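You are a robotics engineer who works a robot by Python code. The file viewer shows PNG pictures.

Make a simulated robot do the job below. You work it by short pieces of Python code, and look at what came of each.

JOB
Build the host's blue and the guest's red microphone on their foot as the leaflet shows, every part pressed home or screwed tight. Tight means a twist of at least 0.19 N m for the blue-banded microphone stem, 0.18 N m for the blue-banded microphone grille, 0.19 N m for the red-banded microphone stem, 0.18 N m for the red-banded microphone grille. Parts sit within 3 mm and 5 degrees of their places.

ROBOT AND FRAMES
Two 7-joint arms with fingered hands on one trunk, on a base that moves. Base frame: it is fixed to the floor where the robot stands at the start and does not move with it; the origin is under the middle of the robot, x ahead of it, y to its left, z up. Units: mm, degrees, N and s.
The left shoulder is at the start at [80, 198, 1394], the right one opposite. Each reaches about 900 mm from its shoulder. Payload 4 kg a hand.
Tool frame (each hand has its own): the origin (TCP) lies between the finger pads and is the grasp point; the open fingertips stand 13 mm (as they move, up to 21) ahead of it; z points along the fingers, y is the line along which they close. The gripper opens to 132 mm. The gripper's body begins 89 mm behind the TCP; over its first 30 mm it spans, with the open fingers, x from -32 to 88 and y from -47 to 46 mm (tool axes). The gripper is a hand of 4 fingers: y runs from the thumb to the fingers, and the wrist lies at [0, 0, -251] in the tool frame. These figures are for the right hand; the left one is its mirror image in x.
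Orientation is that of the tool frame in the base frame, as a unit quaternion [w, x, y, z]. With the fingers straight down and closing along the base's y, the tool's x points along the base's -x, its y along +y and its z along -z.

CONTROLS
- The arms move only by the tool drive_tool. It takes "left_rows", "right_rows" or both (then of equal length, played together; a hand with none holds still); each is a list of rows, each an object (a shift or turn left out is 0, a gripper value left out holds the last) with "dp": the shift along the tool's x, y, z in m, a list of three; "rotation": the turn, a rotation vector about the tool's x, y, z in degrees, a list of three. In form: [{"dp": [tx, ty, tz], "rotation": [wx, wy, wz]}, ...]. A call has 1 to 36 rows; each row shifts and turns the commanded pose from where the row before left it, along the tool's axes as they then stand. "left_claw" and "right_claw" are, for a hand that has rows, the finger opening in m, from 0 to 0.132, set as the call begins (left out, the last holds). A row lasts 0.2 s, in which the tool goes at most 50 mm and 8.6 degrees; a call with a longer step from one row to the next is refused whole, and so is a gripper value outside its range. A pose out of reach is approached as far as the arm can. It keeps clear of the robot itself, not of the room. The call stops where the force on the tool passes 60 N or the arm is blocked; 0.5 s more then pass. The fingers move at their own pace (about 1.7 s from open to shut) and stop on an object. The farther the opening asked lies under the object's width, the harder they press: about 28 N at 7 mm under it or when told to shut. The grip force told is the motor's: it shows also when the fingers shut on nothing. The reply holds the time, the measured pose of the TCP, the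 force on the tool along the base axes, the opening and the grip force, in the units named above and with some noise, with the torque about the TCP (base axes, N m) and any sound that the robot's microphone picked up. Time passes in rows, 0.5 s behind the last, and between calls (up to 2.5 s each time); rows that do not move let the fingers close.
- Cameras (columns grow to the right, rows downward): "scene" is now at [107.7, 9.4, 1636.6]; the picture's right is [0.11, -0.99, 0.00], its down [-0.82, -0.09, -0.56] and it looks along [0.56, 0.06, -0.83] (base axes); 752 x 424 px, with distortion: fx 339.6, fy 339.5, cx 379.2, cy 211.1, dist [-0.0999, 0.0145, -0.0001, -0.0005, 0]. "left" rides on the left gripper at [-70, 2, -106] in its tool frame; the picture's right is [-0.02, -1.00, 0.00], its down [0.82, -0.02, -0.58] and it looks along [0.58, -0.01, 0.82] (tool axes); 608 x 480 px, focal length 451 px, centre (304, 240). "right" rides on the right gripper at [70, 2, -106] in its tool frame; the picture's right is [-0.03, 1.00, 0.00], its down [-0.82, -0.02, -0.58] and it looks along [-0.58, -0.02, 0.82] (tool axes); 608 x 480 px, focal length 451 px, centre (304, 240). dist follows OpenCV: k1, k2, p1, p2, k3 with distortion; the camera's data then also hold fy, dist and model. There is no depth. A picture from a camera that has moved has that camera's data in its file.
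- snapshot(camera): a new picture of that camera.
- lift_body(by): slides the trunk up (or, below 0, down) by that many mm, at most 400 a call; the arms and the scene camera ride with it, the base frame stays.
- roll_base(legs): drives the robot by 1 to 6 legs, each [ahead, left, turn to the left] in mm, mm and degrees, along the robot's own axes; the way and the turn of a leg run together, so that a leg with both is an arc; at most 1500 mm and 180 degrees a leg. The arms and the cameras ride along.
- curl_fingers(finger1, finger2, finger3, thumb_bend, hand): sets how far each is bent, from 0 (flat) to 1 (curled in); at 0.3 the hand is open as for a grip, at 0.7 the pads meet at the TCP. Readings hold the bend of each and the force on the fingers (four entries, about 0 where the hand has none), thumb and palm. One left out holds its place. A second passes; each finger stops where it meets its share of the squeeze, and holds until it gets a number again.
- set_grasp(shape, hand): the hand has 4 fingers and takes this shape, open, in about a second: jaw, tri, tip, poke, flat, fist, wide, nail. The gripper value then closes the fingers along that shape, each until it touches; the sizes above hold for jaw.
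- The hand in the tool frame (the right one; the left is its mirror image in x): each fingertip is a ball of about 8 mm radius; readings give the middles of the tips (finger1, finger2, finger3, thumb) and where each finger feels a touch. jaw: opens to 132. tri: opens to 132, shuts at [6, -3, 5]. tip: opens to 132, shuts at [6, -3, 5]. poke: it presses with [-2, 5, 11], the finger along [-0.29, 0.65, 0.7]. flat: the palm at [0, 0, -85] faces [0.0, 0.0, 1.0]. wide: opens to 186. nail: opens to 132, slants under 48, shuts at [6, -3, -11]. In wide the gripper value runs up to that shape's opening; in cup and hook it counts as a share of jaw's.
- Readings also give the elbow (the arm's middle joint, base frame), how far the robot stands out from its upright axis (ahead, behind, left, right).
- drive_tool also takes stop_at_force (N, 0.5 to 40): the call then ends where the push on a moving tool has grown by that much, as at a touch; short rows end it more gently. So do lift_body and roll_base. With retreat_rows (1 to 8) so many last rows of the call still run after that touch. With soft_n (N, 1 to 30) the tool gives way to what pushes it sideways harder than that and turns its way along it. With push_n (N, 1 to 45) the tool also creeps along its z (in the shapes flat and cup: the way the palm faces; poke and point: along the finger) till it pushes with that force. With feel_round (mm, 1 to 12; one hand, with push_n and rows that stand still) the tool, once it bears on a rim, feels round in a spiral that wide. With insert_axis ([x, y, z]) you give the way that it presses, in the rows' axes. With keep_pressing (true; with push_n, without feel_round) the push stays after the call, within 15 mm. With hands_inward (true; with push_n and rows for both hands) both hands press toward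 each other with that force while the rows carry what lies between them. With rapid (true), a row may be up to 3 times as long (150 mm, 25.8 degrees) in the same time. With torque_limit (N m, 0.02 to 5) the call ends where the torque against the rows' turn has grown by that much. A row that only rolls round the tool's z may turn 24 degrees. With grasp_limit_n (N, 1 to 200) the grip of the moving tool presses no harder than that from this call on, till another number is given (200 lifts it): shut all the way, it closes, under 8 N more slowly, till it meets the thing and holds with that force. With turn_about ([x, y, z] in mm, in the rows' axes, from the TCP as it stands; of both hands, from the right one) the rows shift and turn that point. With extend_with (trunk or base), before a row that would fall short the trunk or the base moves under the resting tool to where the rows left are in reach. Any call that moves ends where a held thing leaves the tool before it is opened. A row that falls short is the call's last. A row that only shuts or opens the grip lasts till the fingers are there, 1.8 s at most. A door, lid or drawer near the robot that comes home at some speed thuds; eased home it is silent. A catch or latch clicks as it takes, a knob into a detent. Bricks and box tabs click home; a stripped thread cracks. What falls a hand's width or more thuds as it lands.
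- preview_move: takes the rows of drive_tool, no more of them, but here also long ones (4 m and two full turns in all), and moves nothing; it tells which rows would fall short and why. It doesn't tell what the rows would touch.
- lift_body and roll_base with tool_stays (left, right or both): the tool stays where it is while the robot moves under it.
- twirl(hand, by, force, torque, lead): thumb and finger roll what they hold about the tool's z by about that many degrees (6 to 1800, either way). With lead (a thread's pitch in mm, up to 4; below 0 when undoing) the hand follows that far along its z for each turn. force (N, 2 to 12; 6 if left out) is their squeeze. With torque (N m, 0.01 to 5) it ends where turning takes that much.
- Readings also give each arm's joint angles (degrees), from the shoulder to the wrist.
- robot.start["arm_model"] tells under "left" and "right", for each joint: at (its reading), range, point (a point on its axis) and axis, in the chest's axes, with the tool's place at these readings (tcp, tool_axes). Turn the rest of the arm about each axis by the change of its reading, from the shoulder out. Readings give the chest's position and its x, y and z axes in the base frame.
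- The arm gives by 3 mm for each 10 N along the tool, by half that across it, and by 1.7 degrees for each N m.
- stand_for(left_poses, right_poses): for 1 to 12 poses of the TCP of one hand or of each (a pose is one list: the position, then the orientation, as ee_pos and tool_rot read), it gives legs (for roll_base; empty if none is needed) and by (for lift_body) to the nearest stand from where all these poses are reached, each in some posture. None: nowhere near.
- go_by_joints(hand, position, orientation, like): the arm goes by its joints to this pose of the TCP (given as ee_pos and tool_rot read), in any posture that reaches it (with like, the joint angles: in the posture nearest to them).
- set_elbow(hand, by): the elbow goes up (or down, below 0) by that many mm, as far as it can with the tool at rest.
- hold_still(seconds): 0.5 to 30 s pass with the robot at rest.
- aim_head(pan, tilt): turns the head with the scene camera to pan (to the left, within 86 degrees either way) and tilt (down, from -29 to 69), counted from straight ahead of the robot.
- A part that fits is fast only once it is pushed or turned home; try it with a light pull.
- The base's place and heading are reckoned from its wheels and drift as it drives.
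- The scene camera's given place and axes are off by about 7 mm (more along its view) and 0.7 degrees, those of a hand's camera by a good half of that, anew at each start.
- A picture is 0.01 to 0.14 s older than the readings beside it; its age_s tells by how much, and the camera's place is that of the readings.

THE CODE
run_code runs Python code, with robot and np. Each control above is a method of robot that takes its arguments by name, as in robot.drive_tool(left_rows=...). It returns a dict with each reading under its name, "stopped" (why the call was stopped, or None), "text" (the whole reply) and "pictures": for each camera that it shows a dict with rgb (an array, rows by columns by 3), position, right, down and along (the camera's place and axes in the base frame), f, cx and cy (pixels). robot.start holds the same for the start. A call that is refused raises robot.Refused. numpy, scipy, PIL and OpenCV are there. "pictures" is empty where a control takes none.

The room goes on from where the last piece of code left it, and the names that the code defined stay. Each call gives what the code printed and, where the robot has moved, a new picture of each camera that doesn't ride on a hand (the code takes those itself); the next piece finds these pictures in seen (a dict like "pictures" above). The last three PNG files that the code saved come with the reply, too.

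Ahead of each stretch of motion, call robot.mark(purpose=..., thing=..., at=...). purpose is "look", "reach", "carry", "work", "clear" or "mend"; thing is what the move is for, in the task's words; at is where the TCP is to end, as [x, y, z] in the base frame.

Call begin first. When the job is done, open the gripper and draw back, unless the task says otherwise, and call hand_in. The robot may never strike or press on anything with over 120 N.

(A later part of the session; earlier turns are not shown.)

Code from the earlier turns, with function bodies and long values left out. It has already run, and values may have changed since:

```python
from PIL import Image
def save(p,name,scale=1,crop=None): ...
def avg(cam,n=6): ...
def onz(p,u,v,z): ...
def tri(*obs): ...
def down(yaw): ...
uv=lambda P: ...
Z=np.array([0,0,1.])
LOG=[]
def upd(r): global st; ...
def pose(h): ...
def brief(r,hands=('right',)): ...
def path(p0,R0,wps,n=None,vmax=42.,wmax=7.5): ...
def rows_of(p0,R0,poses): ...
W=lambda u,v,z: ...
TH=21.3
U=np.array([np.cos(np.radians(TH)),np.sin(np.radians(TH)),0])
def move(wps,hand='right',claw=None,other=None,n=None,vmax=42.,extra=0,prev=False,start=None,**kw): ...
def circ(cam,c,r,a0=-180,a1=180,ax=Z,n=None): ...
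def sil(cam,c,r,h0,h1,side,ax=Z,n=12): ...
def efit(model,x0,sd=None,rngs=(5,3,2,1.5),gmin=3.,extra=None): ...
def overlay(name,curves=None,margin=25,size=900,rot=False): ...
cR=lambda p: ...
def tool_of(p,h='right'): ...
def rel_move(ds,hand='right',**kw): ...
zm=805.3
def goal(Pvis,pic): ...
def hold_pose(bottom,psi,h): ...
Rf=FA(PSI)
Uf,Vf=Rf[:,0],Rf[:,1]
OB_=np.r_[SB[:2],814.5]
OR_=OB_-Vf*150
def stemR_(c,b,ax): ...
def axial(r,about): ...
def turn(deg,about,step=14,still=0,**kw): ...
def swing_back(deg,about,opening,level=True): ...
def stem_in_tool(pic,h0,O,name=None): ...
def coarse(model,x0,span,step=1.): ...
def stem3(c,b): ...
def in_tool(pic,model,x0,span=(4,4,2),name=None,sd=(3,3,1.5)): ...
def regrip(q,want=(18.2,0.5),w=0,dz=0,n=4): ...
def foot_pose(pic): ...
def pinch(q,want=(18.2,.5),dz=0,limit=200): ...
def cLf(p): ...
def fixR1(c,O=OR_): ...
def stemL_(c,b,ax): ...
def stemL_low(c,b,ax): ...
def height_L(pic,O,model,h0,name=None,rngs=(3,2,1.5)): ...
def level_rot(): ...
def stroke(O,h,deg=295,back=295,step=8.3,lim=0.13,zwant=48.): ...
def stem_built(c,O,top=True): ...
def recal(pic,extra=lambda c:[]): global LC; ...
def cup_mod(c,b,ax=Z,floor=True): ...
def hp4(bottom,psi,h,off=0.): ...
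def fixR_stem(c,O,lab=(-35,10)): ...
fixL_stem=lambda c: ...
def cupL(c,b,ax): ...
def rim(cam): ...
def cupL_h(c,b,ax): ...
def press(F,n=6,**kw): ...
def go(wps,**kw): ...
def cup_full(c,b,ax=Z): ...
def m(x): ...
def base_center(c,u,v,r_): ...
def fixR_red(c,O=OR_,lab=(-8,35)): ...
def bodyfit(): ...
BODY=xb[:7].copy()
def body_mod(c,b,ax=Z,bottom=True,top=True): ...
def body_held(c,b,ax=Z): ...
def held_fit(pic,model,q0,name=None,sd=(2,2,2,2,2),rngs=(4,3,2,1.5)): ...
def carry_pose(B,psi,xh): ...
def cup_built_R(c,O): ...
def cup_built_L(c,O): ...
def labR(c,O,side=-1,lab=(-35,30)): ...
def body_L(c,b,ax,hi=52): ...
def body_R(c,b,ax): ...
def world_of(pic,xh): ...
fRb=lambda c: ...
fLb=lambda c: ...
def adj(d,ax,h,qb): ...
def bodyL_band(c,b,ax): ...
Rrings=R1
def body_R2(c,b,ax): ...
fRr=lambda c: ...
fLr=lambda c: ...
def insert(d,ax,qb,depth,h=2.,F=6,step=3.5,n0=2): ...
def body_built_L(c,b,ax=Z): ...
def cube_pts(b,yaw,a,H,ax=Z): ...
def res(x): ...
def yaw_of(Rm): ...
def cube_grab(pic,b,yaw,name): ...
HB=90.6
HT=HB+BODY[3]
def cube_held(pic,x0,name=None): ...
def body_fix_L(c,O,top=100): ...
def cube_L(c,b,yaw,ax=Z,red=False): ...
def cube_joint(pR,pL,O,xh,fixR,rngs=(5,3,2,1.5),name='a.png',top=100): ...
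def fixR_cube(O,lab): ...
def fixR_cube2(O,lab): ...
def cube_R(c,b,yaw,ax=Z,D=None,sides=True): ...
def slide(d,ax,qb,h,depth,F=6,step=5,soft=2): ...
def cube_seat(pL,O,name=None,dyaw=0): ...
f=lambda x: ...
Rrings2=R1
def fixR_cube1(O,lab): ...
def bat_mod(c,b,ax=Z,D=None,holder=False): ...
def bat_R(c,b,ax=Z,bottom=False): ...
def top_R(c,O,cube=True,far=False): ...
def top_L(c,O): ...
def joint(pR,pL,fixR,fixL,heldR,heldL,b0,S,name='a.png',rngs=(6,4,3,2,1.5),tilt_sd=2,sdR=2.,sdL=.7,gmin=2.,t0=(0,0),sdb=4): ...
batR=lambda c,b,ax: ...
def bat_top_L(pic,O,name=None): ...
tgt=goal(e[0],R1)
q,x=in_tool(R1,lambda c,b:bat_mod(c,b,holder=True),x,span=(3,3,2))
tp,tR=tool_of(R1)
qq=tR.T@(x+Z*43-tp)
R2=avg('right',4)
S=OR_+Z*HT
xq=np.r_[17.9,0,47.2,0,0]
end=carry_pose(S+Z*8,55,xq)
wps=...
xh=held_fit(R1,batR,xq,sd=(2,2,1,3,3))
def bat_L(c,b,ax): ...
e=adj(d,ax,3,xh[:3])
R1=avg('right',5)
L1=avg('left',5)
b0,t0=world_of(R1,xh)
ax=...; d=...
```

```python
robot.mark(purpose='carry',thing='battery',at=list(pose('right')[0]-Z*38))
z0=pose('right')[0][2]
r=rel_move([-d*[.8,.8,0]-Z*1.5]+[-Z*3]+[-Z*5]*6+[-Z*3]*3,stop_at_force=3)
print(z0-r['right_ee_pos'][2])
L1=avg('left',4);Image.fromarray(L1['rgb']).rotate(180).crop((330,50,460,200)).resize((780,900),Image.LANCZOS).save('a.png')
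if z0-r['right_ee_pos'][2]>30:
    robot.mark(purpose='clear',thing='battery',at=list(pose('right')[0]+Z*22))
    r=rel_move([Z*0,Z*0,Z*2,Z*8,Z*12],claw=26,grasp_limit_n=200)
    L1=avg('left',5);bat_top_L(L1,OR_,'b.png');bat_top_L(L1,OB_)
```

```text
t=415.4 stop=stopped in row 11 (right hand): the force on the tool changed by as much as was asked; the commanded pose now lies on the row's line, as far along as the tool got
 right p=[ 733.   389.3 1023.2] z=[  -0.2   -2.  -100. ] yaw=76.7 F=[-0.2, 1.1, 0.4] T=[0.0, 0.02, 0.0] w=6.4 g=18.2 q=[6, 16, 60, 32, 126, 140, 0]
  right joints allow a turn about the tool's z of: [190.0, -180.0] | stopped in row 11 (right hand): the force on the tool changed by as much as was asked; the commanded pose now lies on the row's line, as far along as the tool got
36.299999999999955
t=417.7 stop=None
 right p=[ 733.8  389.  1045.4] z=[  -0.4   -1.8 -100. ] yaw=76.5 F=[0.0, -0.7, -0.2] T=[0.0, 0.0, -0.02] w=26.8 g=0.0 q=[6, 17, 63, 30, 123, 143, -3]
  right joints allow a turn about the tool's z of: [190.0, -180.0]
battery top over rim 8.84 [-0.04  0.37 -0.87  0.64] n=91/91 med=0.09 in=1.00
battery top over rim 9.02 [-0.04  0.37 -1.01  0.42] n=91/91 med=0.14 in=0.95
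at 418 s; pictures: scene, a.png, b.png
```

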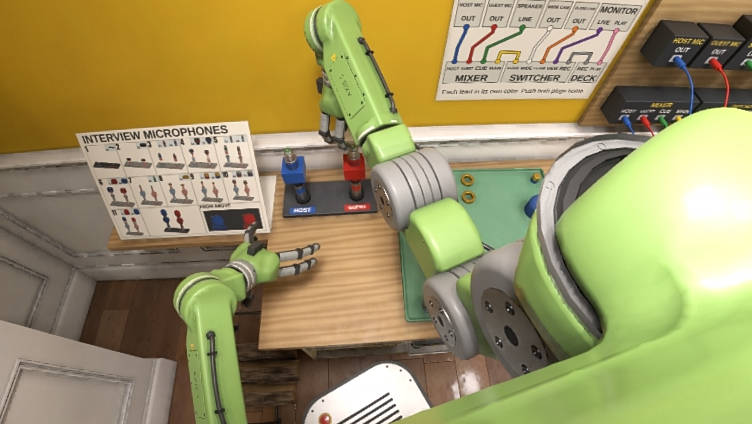

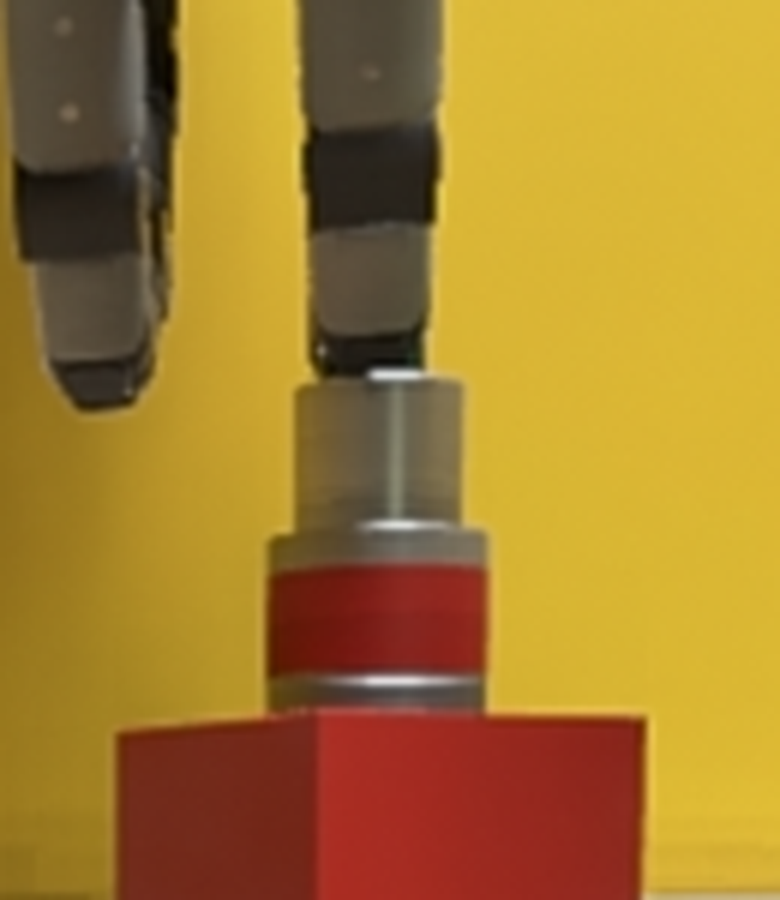

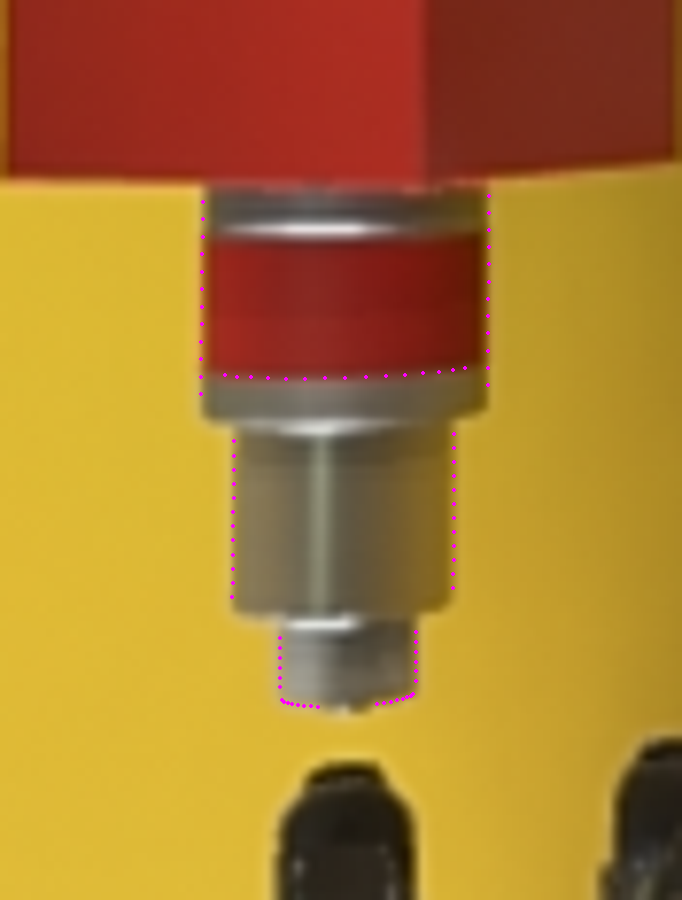

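```python
def ring_mod(c,b,ax=Z,D=None):
    ro,ri,H=D if D is not None else RING
    return [(c,circ(c,b+ax*H,ro,100,260,ax=ax)),(c,circ(c,b+ax*H,ro,-60,60,ax=ax)),(c,circ(c,b,ro,-65,65,ax=ax)),(c,circ(c,b+ax*H,ri,ax=ax,n=30)),(c,circ(c,b,ri,130,230,ax=ax))]
c1,c2=cR(Rrings2),cR(Rrings)
T=tri((c1,375/1.5,405/1.5),(c2,118/1.5,185/1.5));print(uv(T[0]),T[1]);T=T[0]
x=efit(lambda x:ring_mod(c1,np.array([x[0],x[1],zm]),D=x[2:5])+ring_mod(c2,np.array([x[0],x[1],zm])+x[5:8],D=x[2:5]),np.r_[onz(c1,375/1.5,405/1.5,zm+8)[:2],19,12,8,0,0,0],sd=[3,3,2,2,2,2,2,1],rngs=(6,4,3,2,1.5),gmin=2);print(x,efit.q);overlay('a.png',size=600)
RING=list(x[2:5]);g1=np.array([x[0],x[1],zm]);g2=onz(c1,265/1.5,482/1.5,zm+RING[2]);g2[2]=zm;print(uv(g1),uv(g2))
for l in LOG:
    if 'right_ee_pos' in l and l['right_ee_pos'][2]<826: print(l['t'],l['right_ee_pos'],l['right_width'],l['right_grasp_force'],l['right_ft_force'],l['right_finger forces'],l['right_fingertips'])
```

```text
[ 792.57 -235.06  805.71] [0.2525025449599454, 0.25250254495981533]
[820.05  64.64  19.09  11.84   8.84  -0.55   2.93   0.  ] n=202/202 med=0.10 in=1.00
[ 787.52 -237.66  805.3 ] [ 844.62 -248.    805.3 ]
25.6 [799.4, 139.2, 819.0] 39.3 0.1 [-0.1, 0.3, 0.0] [0.0, 0.0, 0.1, 0.0, 0.0, 0.0] [[17.8, 27.9, 4.6], [-18.1, 28.0, 5.4], [-18.1, -27.6, 4.6], [17.9, -28.0, 6.3]]
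26.7 [799.2, 139.1, 819.1] 23.1 11.3 [-0.5, 0.0, -0.1] [2.1, 3.0, 1.5, 0.0, 3.3, 0.0] [[18.1, 22.2, 5.1], [-17.6, 19.9, 5.4], [-18.9, -17.8, 4.9], [19.3, -18.2, 5.4]]
43.5 [588.4, -124.8, 820.2] 38.2 0.1 [-0.4, -0.4, -0.2] [0.1, 0.0, 0.1, 0.1, 0.1, 0.0] [[17.3, 26.1, 5.2], [-18.3, 26.2, 4.6], [-18.2, -26.1, 4.8], [19.4, -26.6, 5.3]]
44.5 [589.4, -125.6, 821.5] 22.1 7.4 [0.5, -0.7, 0.7] [3.5, 2.6, 3.9, 0.1, 2.7, 0.0] [[18.7, 20.9, 4.4], [-17.6, 18.2, 4.9], [-18.9, -16.9, 5.1], [19.1, -18.7, 5.4]]
at 418 s; pictures: a.png
```

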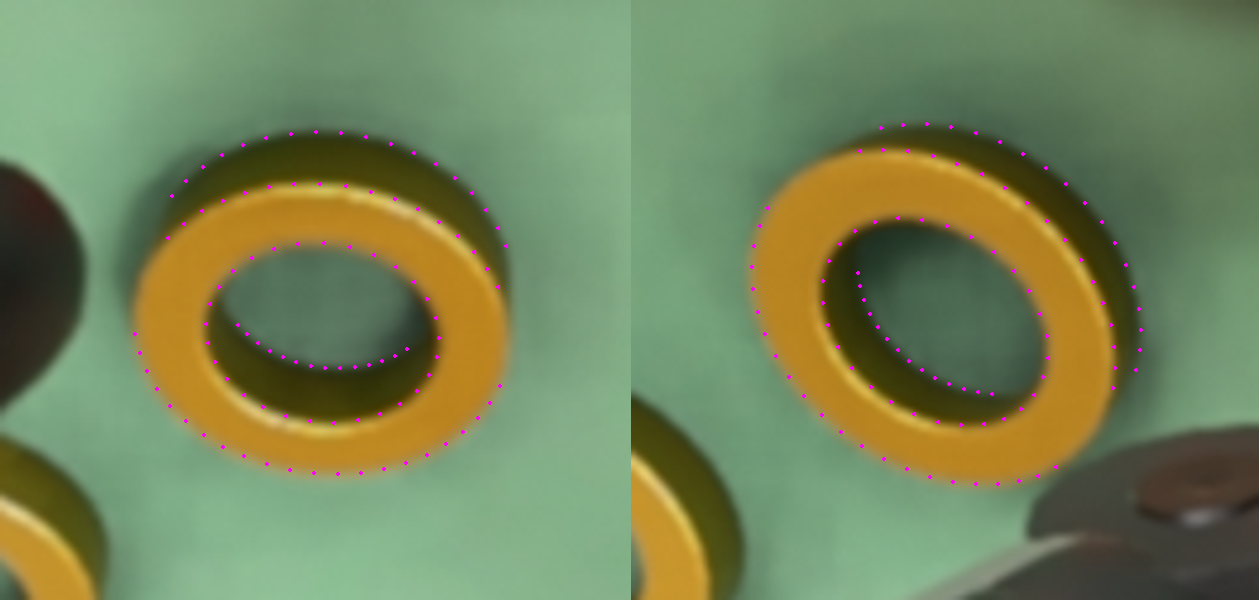

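```python
p0,R0_=pose('right')
e=hp4(g1,10,45)
robot.mark(purpose='reach',thing='brass ring',at=list(e[0]))
go([(p0+Z*12-Vf*10,R0_),(W(800,-10,1045),down(TH+48)),(W(790,-170,940),down(TH+22)),e],extra=2,claw=38)
R1=avg('right',4);save(R1,'b.png',1.5)
q,x=in_tool(R1,ring_mod,g1,span=(5,5,2),name='a.png')
```

```text
t=421.2 stop=None
 right p=[820.3  64.7 851.8] z=[  -0.2   -0.7 -100. ] yaw=31.2 F=[-0.9, 0.5, 0.2] T=[-0.02, -0.03, 0.01] w=37.4 g=0.0 q=[45, 8, 40, 43, 143, 112, 24]
  right joints allow a turn about the tool's z of: [150.0, -200.0]
seen at [819.23  66.42 806.02] in tool [-0.04  2.29 46.78] n=100/101 med=0.20 in=0.94
at 421 s; pictures: scene, b.png, a.png
```

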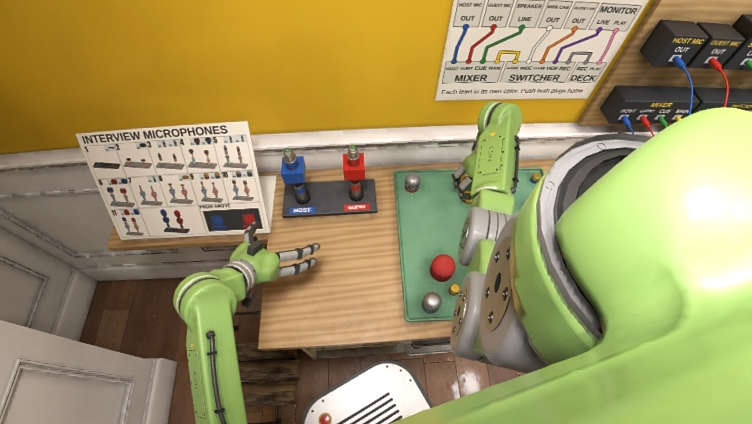

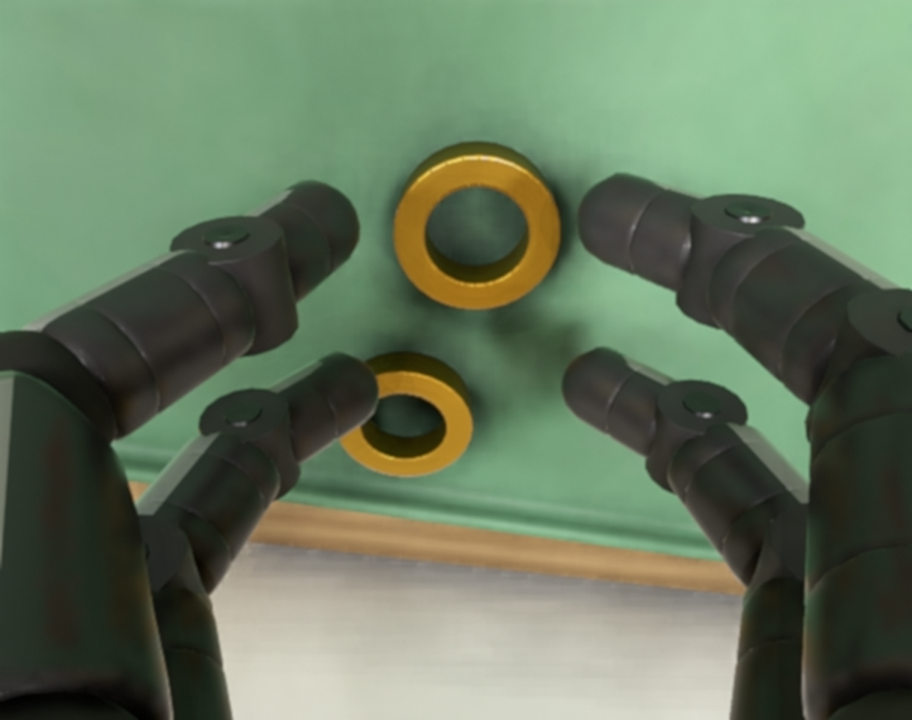

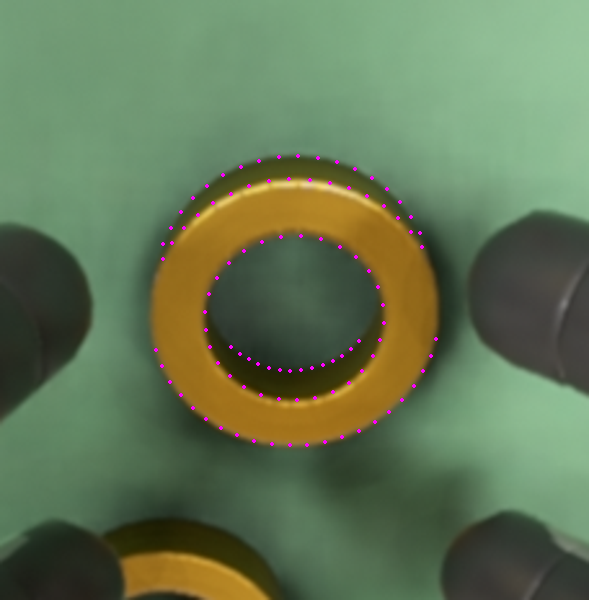

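```python
def ring_grab(pic,x,psi):
    tgt=goal(x+Z*14.4,pic);Rm=down(TH+psi)
    robot.mark(purpose='reach',thing='brass ring',at=list(tgt))
    p0,R0_=pose('right');ps=path(p0,R0_,[(tgt+Z*18,Rm),(tgt+Z*6,Rm)],vmax=14)+[(tgt+Z*h,Rm) for h in(3,1,-1,-3,-5)]
    r=upd(robot.drive_tool(right_rows=rows_of(p0,R0_,ps),stop_at_force=3));brief(r)
    R1=avg('right',4);q,x=in_tool(R1,ring_mod,x,span=(2,2,2));return q,x
q,x=ring_grab(R1,x,10)
r=pinch(q,want=(-.3,.3),limit=14)
R2=avg('right',4);save(R2,'b.png',1.5)
def ring_R(c,b,ax=Z):
    ro,ri,H=RING
    return [(c,circ(c,b+ax*H,ro,150,210,ax=ax)),(c,circ(c,b+ax*H,ro,-25,25,ax=ax)),(c,circ(c,b,ro,-22,22,ax=ax)),(c,circ(c,b+ax*H,ri,ax=ax,n=36)),(c,circ(c,b+ax*H,ro,80,110,ax=ax)),(c,circ(c,b+ax*H,ro,-110,-80,ax=ax))]
xh=held_fit(R2,ring_R,[-.3,.3,q[2]],'a.png',sd=(2,2,1.5,1,1))
```

```text
t=423.5 stop=stopped in row 6 (right hand): the force on the tool changed by as much as was asked; the commanded pose now lies on the row's line, as far along as the tool got
 right p=[818.6  66.  821.3] z=[   0.2    0.7 -100. ] yaw=31.3 F=[-0.5, 0.1, 1.3] T=[0.03, 0.09, 0.05] w=37.7 g=0.2 q=[45, 10, 35, 42, 147, 105, 27]
  right joints allow a turn about the tool's z of: [140.0, -200.0] | stopped in row 6 (right hand): the force on the tool changed by as much as was asked; the commanded pose now lies on the row's line, as far along as the tool got
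seen at [818.81  65.98 805.98] in tool [-0.14  0.02 15.06] n=101/101 med=0.29 in=0.73
t=426.0 stop=None
 right p=[819.1  65.6 821.1] z=[   0.5    0.4 -100. ] yaw=31.3 F=[0.4, 0.4, -0.1] T=[0.02, 0.0, -0.02] w=17.1 g=14.0 q=[45, 10, 35, 42, 147, 105, 27]
  right joints allow a turn about the tool's z of: [140.0, -200.0]
  ff [15.4, 11.0, 15.6, 0.1, 10.1, 0.1] [[18.3, 14.7, 3.7], [-17.7, 12.9, 3.7], [-18.0, -15.2, 4.2], [18.8, -12.2, 2.2]]
held: bottom in tool [-0.39 -0.66 13.31] lean of top to tool x,y [-1.72  1.85] n=59/67 med=0.12 in=0.83
at 426 s; pictures: scene, b.png, a.png
```

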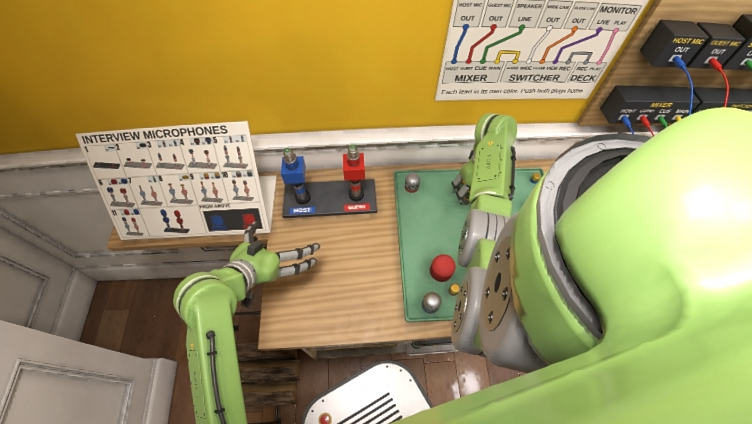

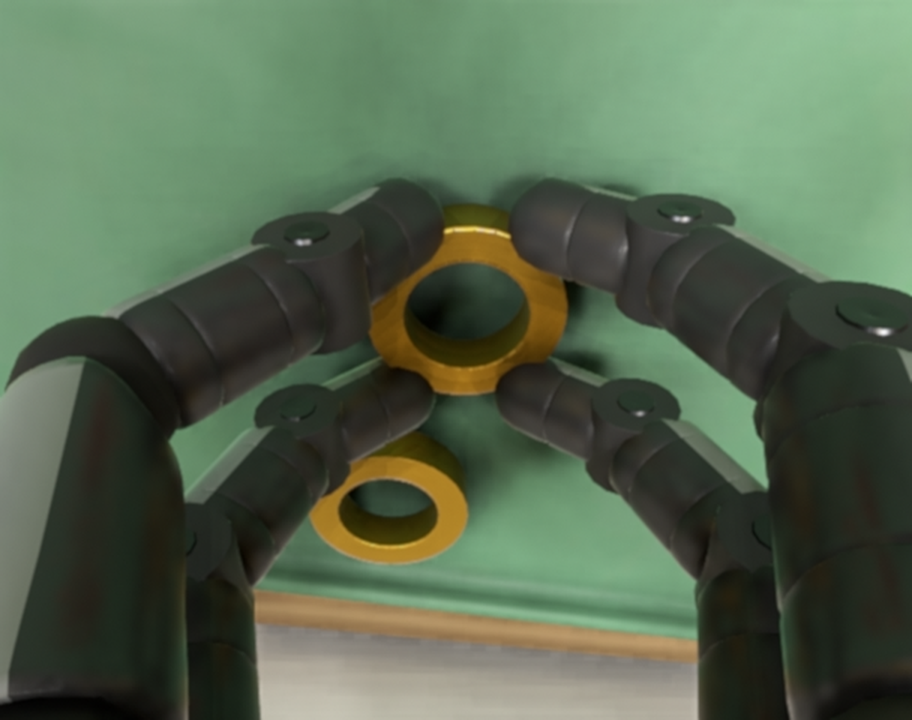

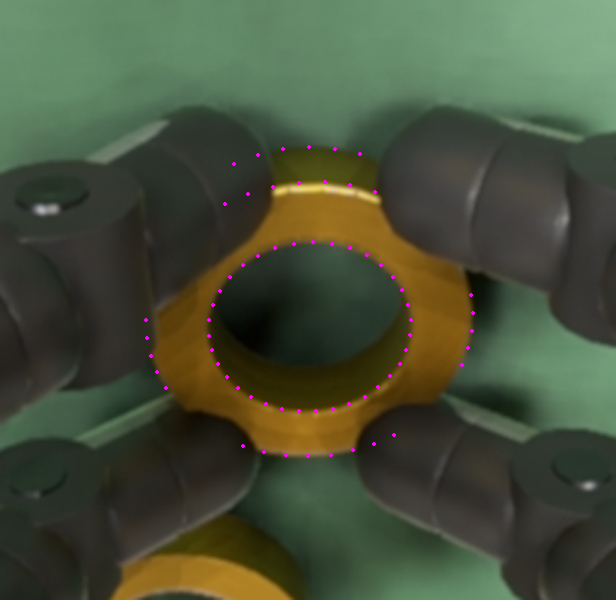

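```python
robot.mark(purpose='carry',thing='brass ring',at=list(OB_+Z*(HT+30)))
r=rel_move([Z*4,Z*8,Z*10]);print(r['right_finger forces'],r['right_fingertips'])
R2=avg('right',4)
def ring_R(c,b,ax=Z):
    ro,ri,H=RING
    return [(c,circ(c,b+ax*H,ro,163,197,ax=ax)),(c,circ(c,b+ax*H,ro,-17,17,ax=ax)),(c,circ(c,b,ro,-17,17,ax=ax)),(c,circ(c,b+ax*H,ri,ax=ax,n=36)),(c,circ(c,b+ax*H,ro,85,115,ax=ax)),(c,circ(c,b+ax*H,ro,-115,-85,ax=ax)),(c,circ(c,b,ri,135,225,ax=ax))]
xh=held_fit(R2,ring_R,xh,'a.png',sd=(2,2,1.5,2,2))
```

```text
t=427.0 stop=None
 right p=[818.5  65.2 842.2] z=[   0.5    0.4 -100. ] yaw=31.3 F=[0.1, 0.3, -0.8] T=[0.01, -0.01, 0.03] w=17.1 g=13.9 q=[45, 8, 39, 44, 145, 110, 25]
  right joints allow a turn about the tool's z of: [150.0, -200.0]
[15.6, 11.0, 15.9, 0.0, 10.2, 0.1] [[18.3, 14.7, 3.7], [-17.7, 12.9, 3.7], [-18.0, -15.2, 4.2], [18.8, -12.2, 2.2]]
held: bottom in tool [ 1.24 -0.61 11.44] lean of top to tool x,y [-4.84  1.85] n=64/73 med=0.27 in=0.73
at 427 s; pictures: scene, a.png
```

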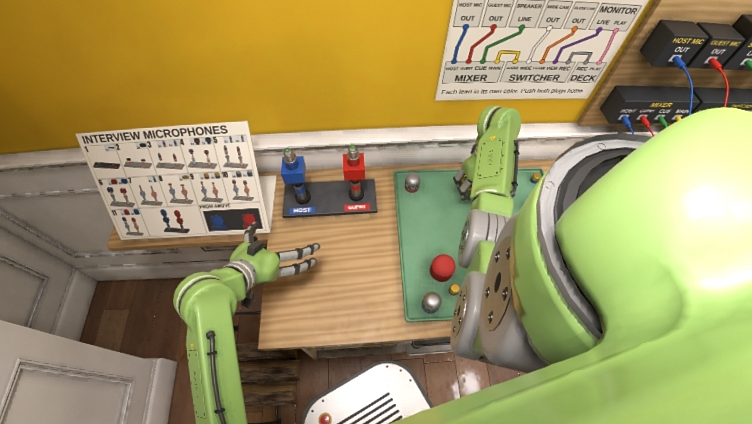

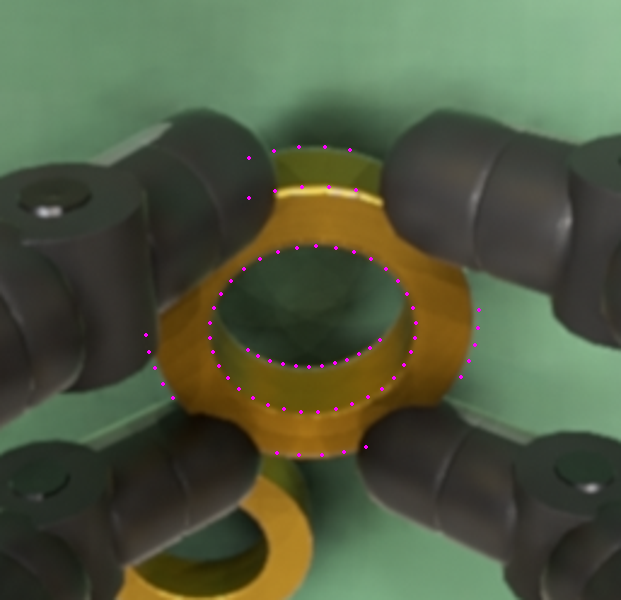

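```python
S=OB_+Z*HT;xq=np.r_[0,-.6,12.8,-2.5,1.5]
end=carry_pose(S+Z*19,100,xq)
robot.mark(purpose='carry',thing='brass ring',at=list(end[0]))
wps=[carry_pose(W(775,-190,900),18,xq),carry_pose(W(750,-30,1010),52,xq),carry_pose(W(760,130,1045),85,xq),carry_pose(S+Z*33-Vf*8-Uf*6,100,xq),end]
r=go(wps,extra=3)
R1=avg('right',5);L1=avg('left',5);save(R1,'b.png',3,crop=(190,50,440,300));Image.fromarray(L1['rgb']).rotate(180).crop((140,10,280,170)).resize((840,960),Image.LANCZOS).save('c.png')
```

```text
t=432.0 stop=None
 right p=[ 677.5  509.6 1041.4] z=[ -4.3   2.2 -99.9] yaw=121.2 F=[0.5, 0.3, -0.9] T=[0.01, -0.02, 0.0] w=16.9 g=14.1 q=[-6, 34, 47, 24, 134, 133, -27]
  right joints allow a turn about the tool's z of: [210.0, -150.0]
at 432 s; pictures: scene, b.png, c.png
```

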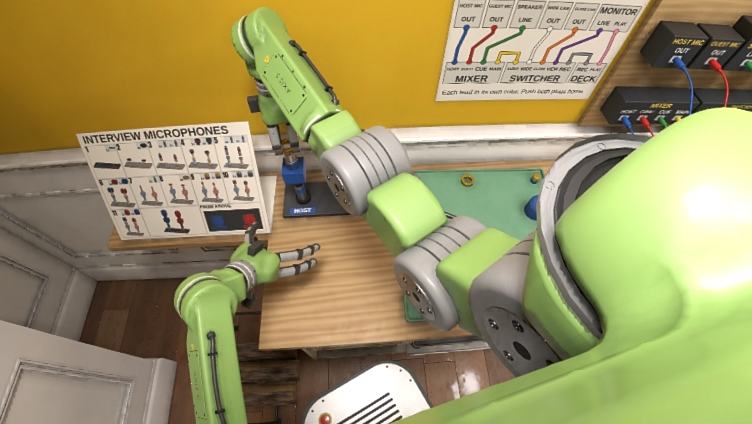

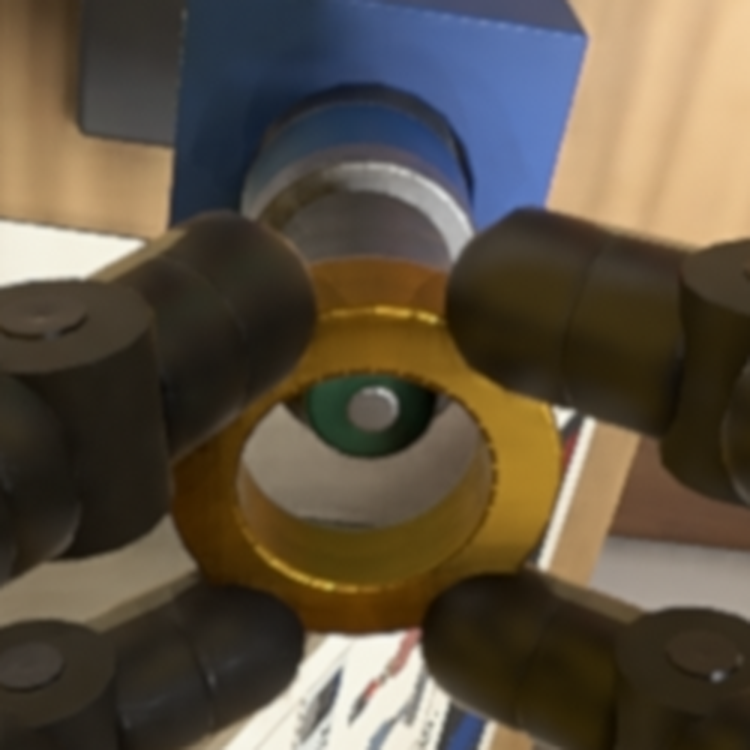

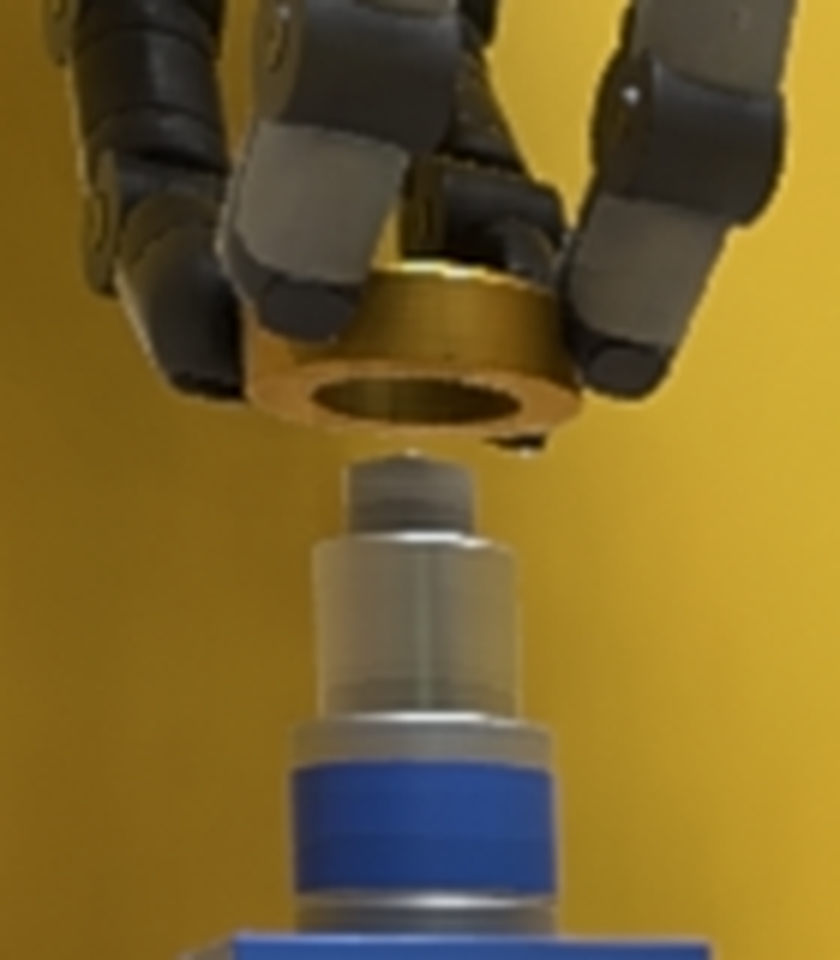

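```python
def ring_L(c,b,ax,far=True):
    ro,ri,H=RING
    o=[(c,circ(c,b+ax*H,ro,-10,40,ax=ax)),(c,circ(c,b,ro,-35,50,ax=ax)),(c,circ(c,b,ri,-80,80,ax=ax))]
    if far: o+=[(c,circ(c,b,ri,100,260,ax=ax)),(c,circ(c,b,ro,100,260,ax=ax))]
    return o
def top_R_ring(c,O):
    ro,rn,rb,H,hs,b0,b1=BODY;b=O+Z*HB
    return [(c,circ(c,b+Z*b0,ro,-50,50)),(c,circ(c,b+Z*b1,ro,-50,50)),(c,circ(c,b+Z*hs,rn,-45,45)),(c,circ(c,O+Z*(HT+8.9),7.1,100,260)),(c,circ(c,O+Z*(HT+10.2),2.6,n=14))]
xh=held_fit(R1,ring_R,xq,sd=(2,2,1.5,2,2))
b0,t0=world_of(R1,xh);print(Rf.T@(b0-S),t0)
d,ax=joint(R1,L1,lambda c:top_R_ring(c,OB_),lambda c:top_L(c,OB_),ring_R,ring_L,b0-Z*2,S,t0=t0,rngs=(5,4,3,2,1.5))
```

```text
held: bottom in tool [-0.15 -0.64 13.08] lean of top to tool x,y [-3.57  1.65] n=64/73 med=0.37 in=0.61
[ 0.89 -1.03 20.14] [-0.39  1.12]
camR [ 0.63  0.56 -3.18] camL [-0.02  0.61 -0.98] | held rel. to axis (u,v,z): [ 1.82 -1.   17.2 ] tilt [-1.17 -0.21] n=298/312 med=0.22 in=0.83
in tool [ 0.13 -0.73 12.83]
at 432 s; pictures: a.png
```

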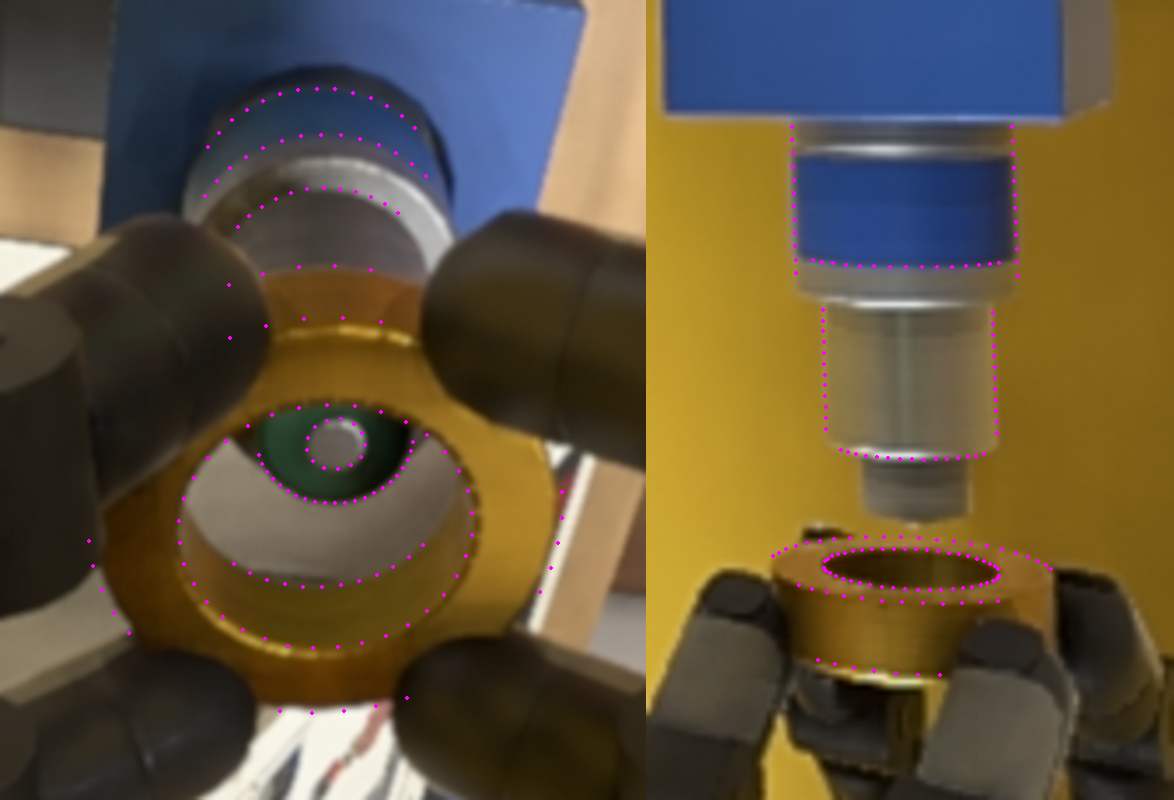

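```python
e=adj(d,ax,3.5,xh[:3])
robot.mark(purpose='carry',thing='brass ring',at=list(e[0]))
move([(e[0]+Z*9,e[1]),e],n=4,extra=2)
R1=avg('right',5);L1=avg('left',5)
def top_R_ring2(c,O):
    ro,rn,rb,H,hs,b0,b1=BODY;b=O+Z*HB
    return [(c,circ(c,b+Z*b0,ro,-50,50)),(c,circ(c,b+Z*b1,ro,-45,45)),(c,circ(c,O+Z*(HT+8.9),7.1,n=30)),(c,circ(c,O+Z*(HT+10.2),2.6,n=14))]
ring_R2=lambda c,b,ax:ring_R(c,b,ax)[:-1]
xh=np.r_[.1,-.73,12.85,-2.3,2.4]
b0,t0=world_of(R1,xh);print(Rf.T@(b0-S),t0)
d,ax=joint(R1,L1,lambda c:top_R_ring2(c,OB_),lambda c:top_L(c,OB_)[:1]+top_L(c,OB_)[2:],ring_R2,lambda c,b,ax:ring_L(c,b,ax,False)+[(c,circ(c,b,RING[0],s*80,s*130,ax=ax)) for s in(1,-1)],b0-Z*1.5,S,t0=t0,rngs=(5,4,3,2,1.5),tilt_sd=1)
```

```text
t=433.7 stop=None
 right p=[ 677.7  512.  1026.7] z=[ -6.    1.6 -99.8] yaw=121.1 F=[-1.2, -0.6, -0.6] T=[-0.04, -0.02, 0.03] w=17.1 g=13.9 q=[-6, 35, 44, 24, 136, 131, -26]
  right joints allow a turn about the tool's z of: [210.0, -150.0]
[ 1.03 -0.5   6.35] [ 0.37 -0.3 ]
camR [-0.43  0.82 -3.4 ] camL [-0.02  0.5  -0.93] | held rel. to axis (u,v,z): [0.32 0.13 2.87] tilt [-0.26  0.05] n=229/249 med=0.26 in=0.79
in tool [ 0.28 -0.11 12.94]
at 434 s; pictures: scene, a.png
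```

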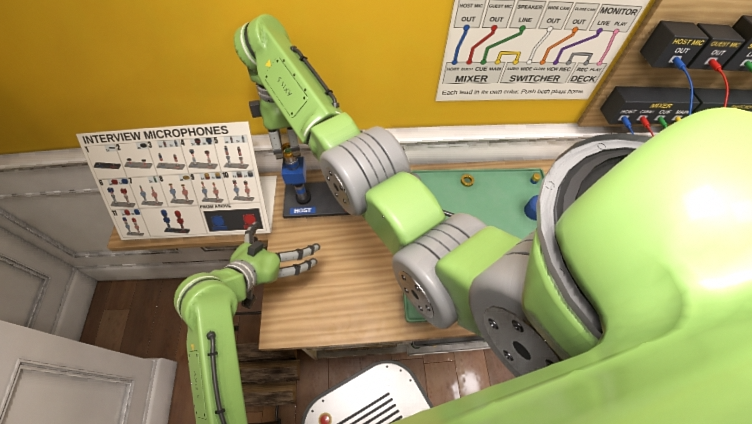

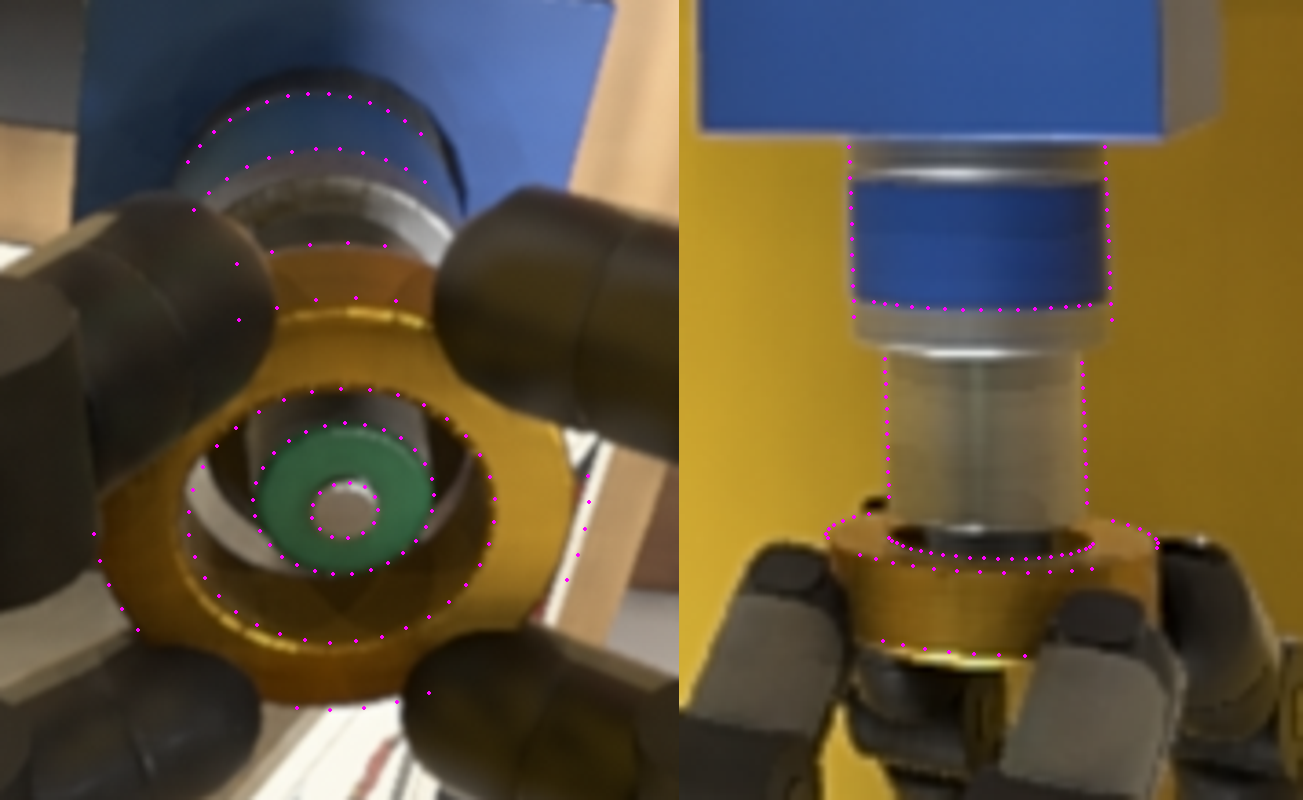

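```python
robot.mark(purpose='carry',thing='brass ring',at=list(pose('right')[0]-Z*23))
z0=pose('right')[0][2]
r=rel_move([-Uf*.65-Vf*.1-Z*1.2]+[-Z*3]+[-Z*4]*4+[-Z*3]*3,stop_at_force=4)
print(z0-r['right_ee_pos'][2],r['right_finger forces'])
L1=avg('left',4);Image.fromarray(L1['rgb']).rotate(180).crop((140,40,280,190)).resize((840,900),Image.LANCZOS).save('a.png')
R1=avg('right',3);save(R1,'b.png',3,crop=(190,50,440,300))
```

```text
t=436.1 stop=stopped in row 9 (right hand): the force on the tool changed by as much as was asked; the commanded pose now lies on the row's line, as far along as the tool got
 right p=[ 675.6  511.6 1003.9] z=[ -6.    1.6 -99.8] yaw=121.1 F=[-0.1, 0.4, 0.8] T=[-0.01, 0.03, 0.0] w=16.8 g=14.2 q=[-6, 34, 40, 26, 138, 128, -24]
  right joints allow a turn about the tool's z of: [200.0, -150.0] | stopped in row 9 (right hand): the force on the tool changed by as much as was asked; the commanded pose now lies on the row's line, as far along as the tool got
22.800000000000068 [16.3, 12.0, 18.2, 0.0, 11.2, 0.0]
at 436 s; pictures: scene, a.png, b.png
```

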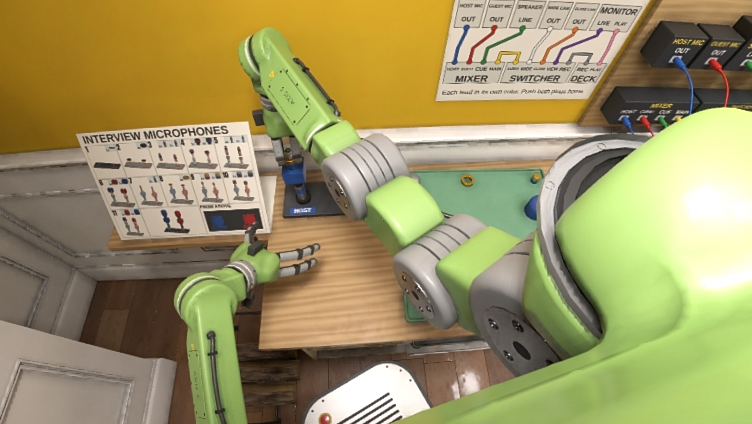

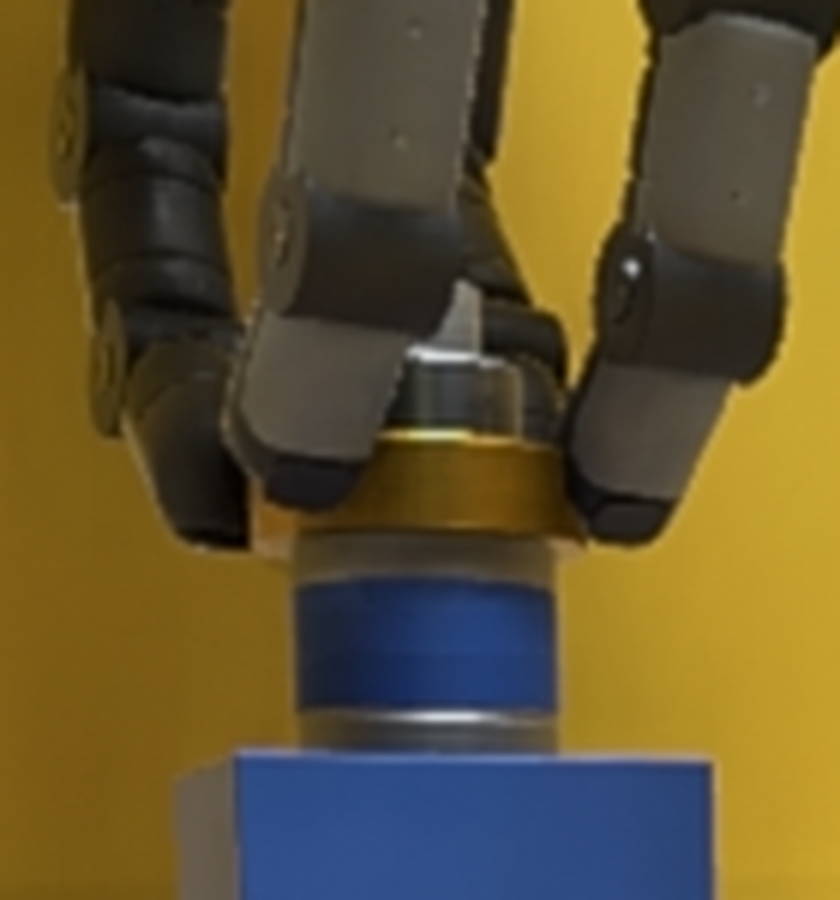

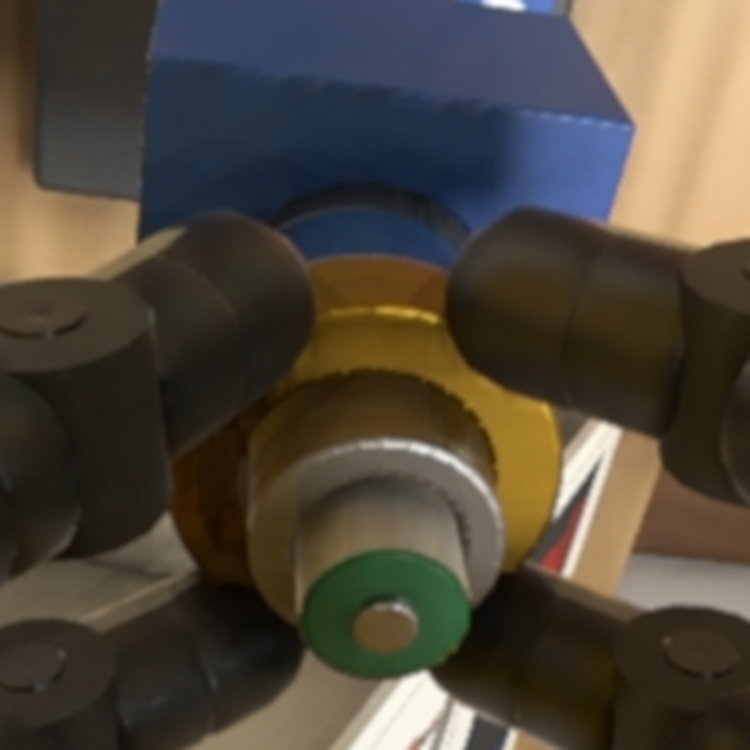

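```python
robot.mark(purpose='work',thing='brass ring',at=list(pose('right')[0]))
r=press(12,n=4,soft_n=2)
L1=avg('left',3);Image.fromarray(L1['rgb']).rotate(180).crop((140,40,280,190)).resize((840,900),Image.LANCZOS).save('c.png')
robot.mark(purpose='clear',thing='brass ring',at=list(pose('right')[0]+Z*45))
r=rel_move([Z*2.5]*2+[Z*0]*2,claw=38)
c=cR(Rrings2)
p0,R0_=pose('right')
e=hp4(g2,0,45)
robot.mark(purpose='reach',thing='brass ring',at=list(e[0]))
go([(p0+Z*25,R0_),(p0+Z*48,down(TH+98)),(W(790,130,1056),down(TH+80)),(W(790,-20,1042),down(TH+45)),(W(820,-190,950),down(TH+8)),(e[0]+Z*35-U*6,e[1]),e],extra=2)
R1=avg('right',4);save(R1,'b.png',1.5)
q,x=in_tool(R1,ring_mod,g2,span=(5,5,2),name='a.png')
```

```text
t=437.1 stop=None
 right p=[ 675.8  511.7 1001.8] z=[ -6.    2.  -99.8] yaw=121.1 F=[-0.3, -1.6, 11.7] T=[-0.03, -0.01, 0.06] w=17.0 g=13.8 q=[-6, 35, 40, 26, 139, 127, -23]
  right joints allow a turn about the tool's z of: [200.0, -150.0]
  mean [0.08, -0.67, 7.93]
t=438.4 stop=None
 right p=[ 675.2  511.2 1001.5] z=[ -6.3   1.5 -99.8] yaw=121.1 F=[0.2, -0.2, 0.1] T=[-0.04, 0.01, 0.02] w=40.5 g=0.2 q=[-6, 34, 40, 26, 138, 127, -24]
  right joints allow a turn about the tool's z of: [200.0, -150.0]
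t=443.9 stop=None
 right p=[877.   75.6 851.1] z=[  -0.4    0.1 -100. ] yaw=21.3 F=[0.1, 1.0, -0.1] T=[0.0, -0.01, -0.01] w=37.9 g=0.1 q=[44, 30, 20, 36, 147, 104, 38]
  right joints allow a turn about the tool's z of: [130.0, -210.0]
seen at [879.1   76.87 805.85] in tool [-0.92  1.73 44.97] n=100/101 med=0.26 in=0.93
at 444 s; pictures: scene, c.png, b.png, a.png
```

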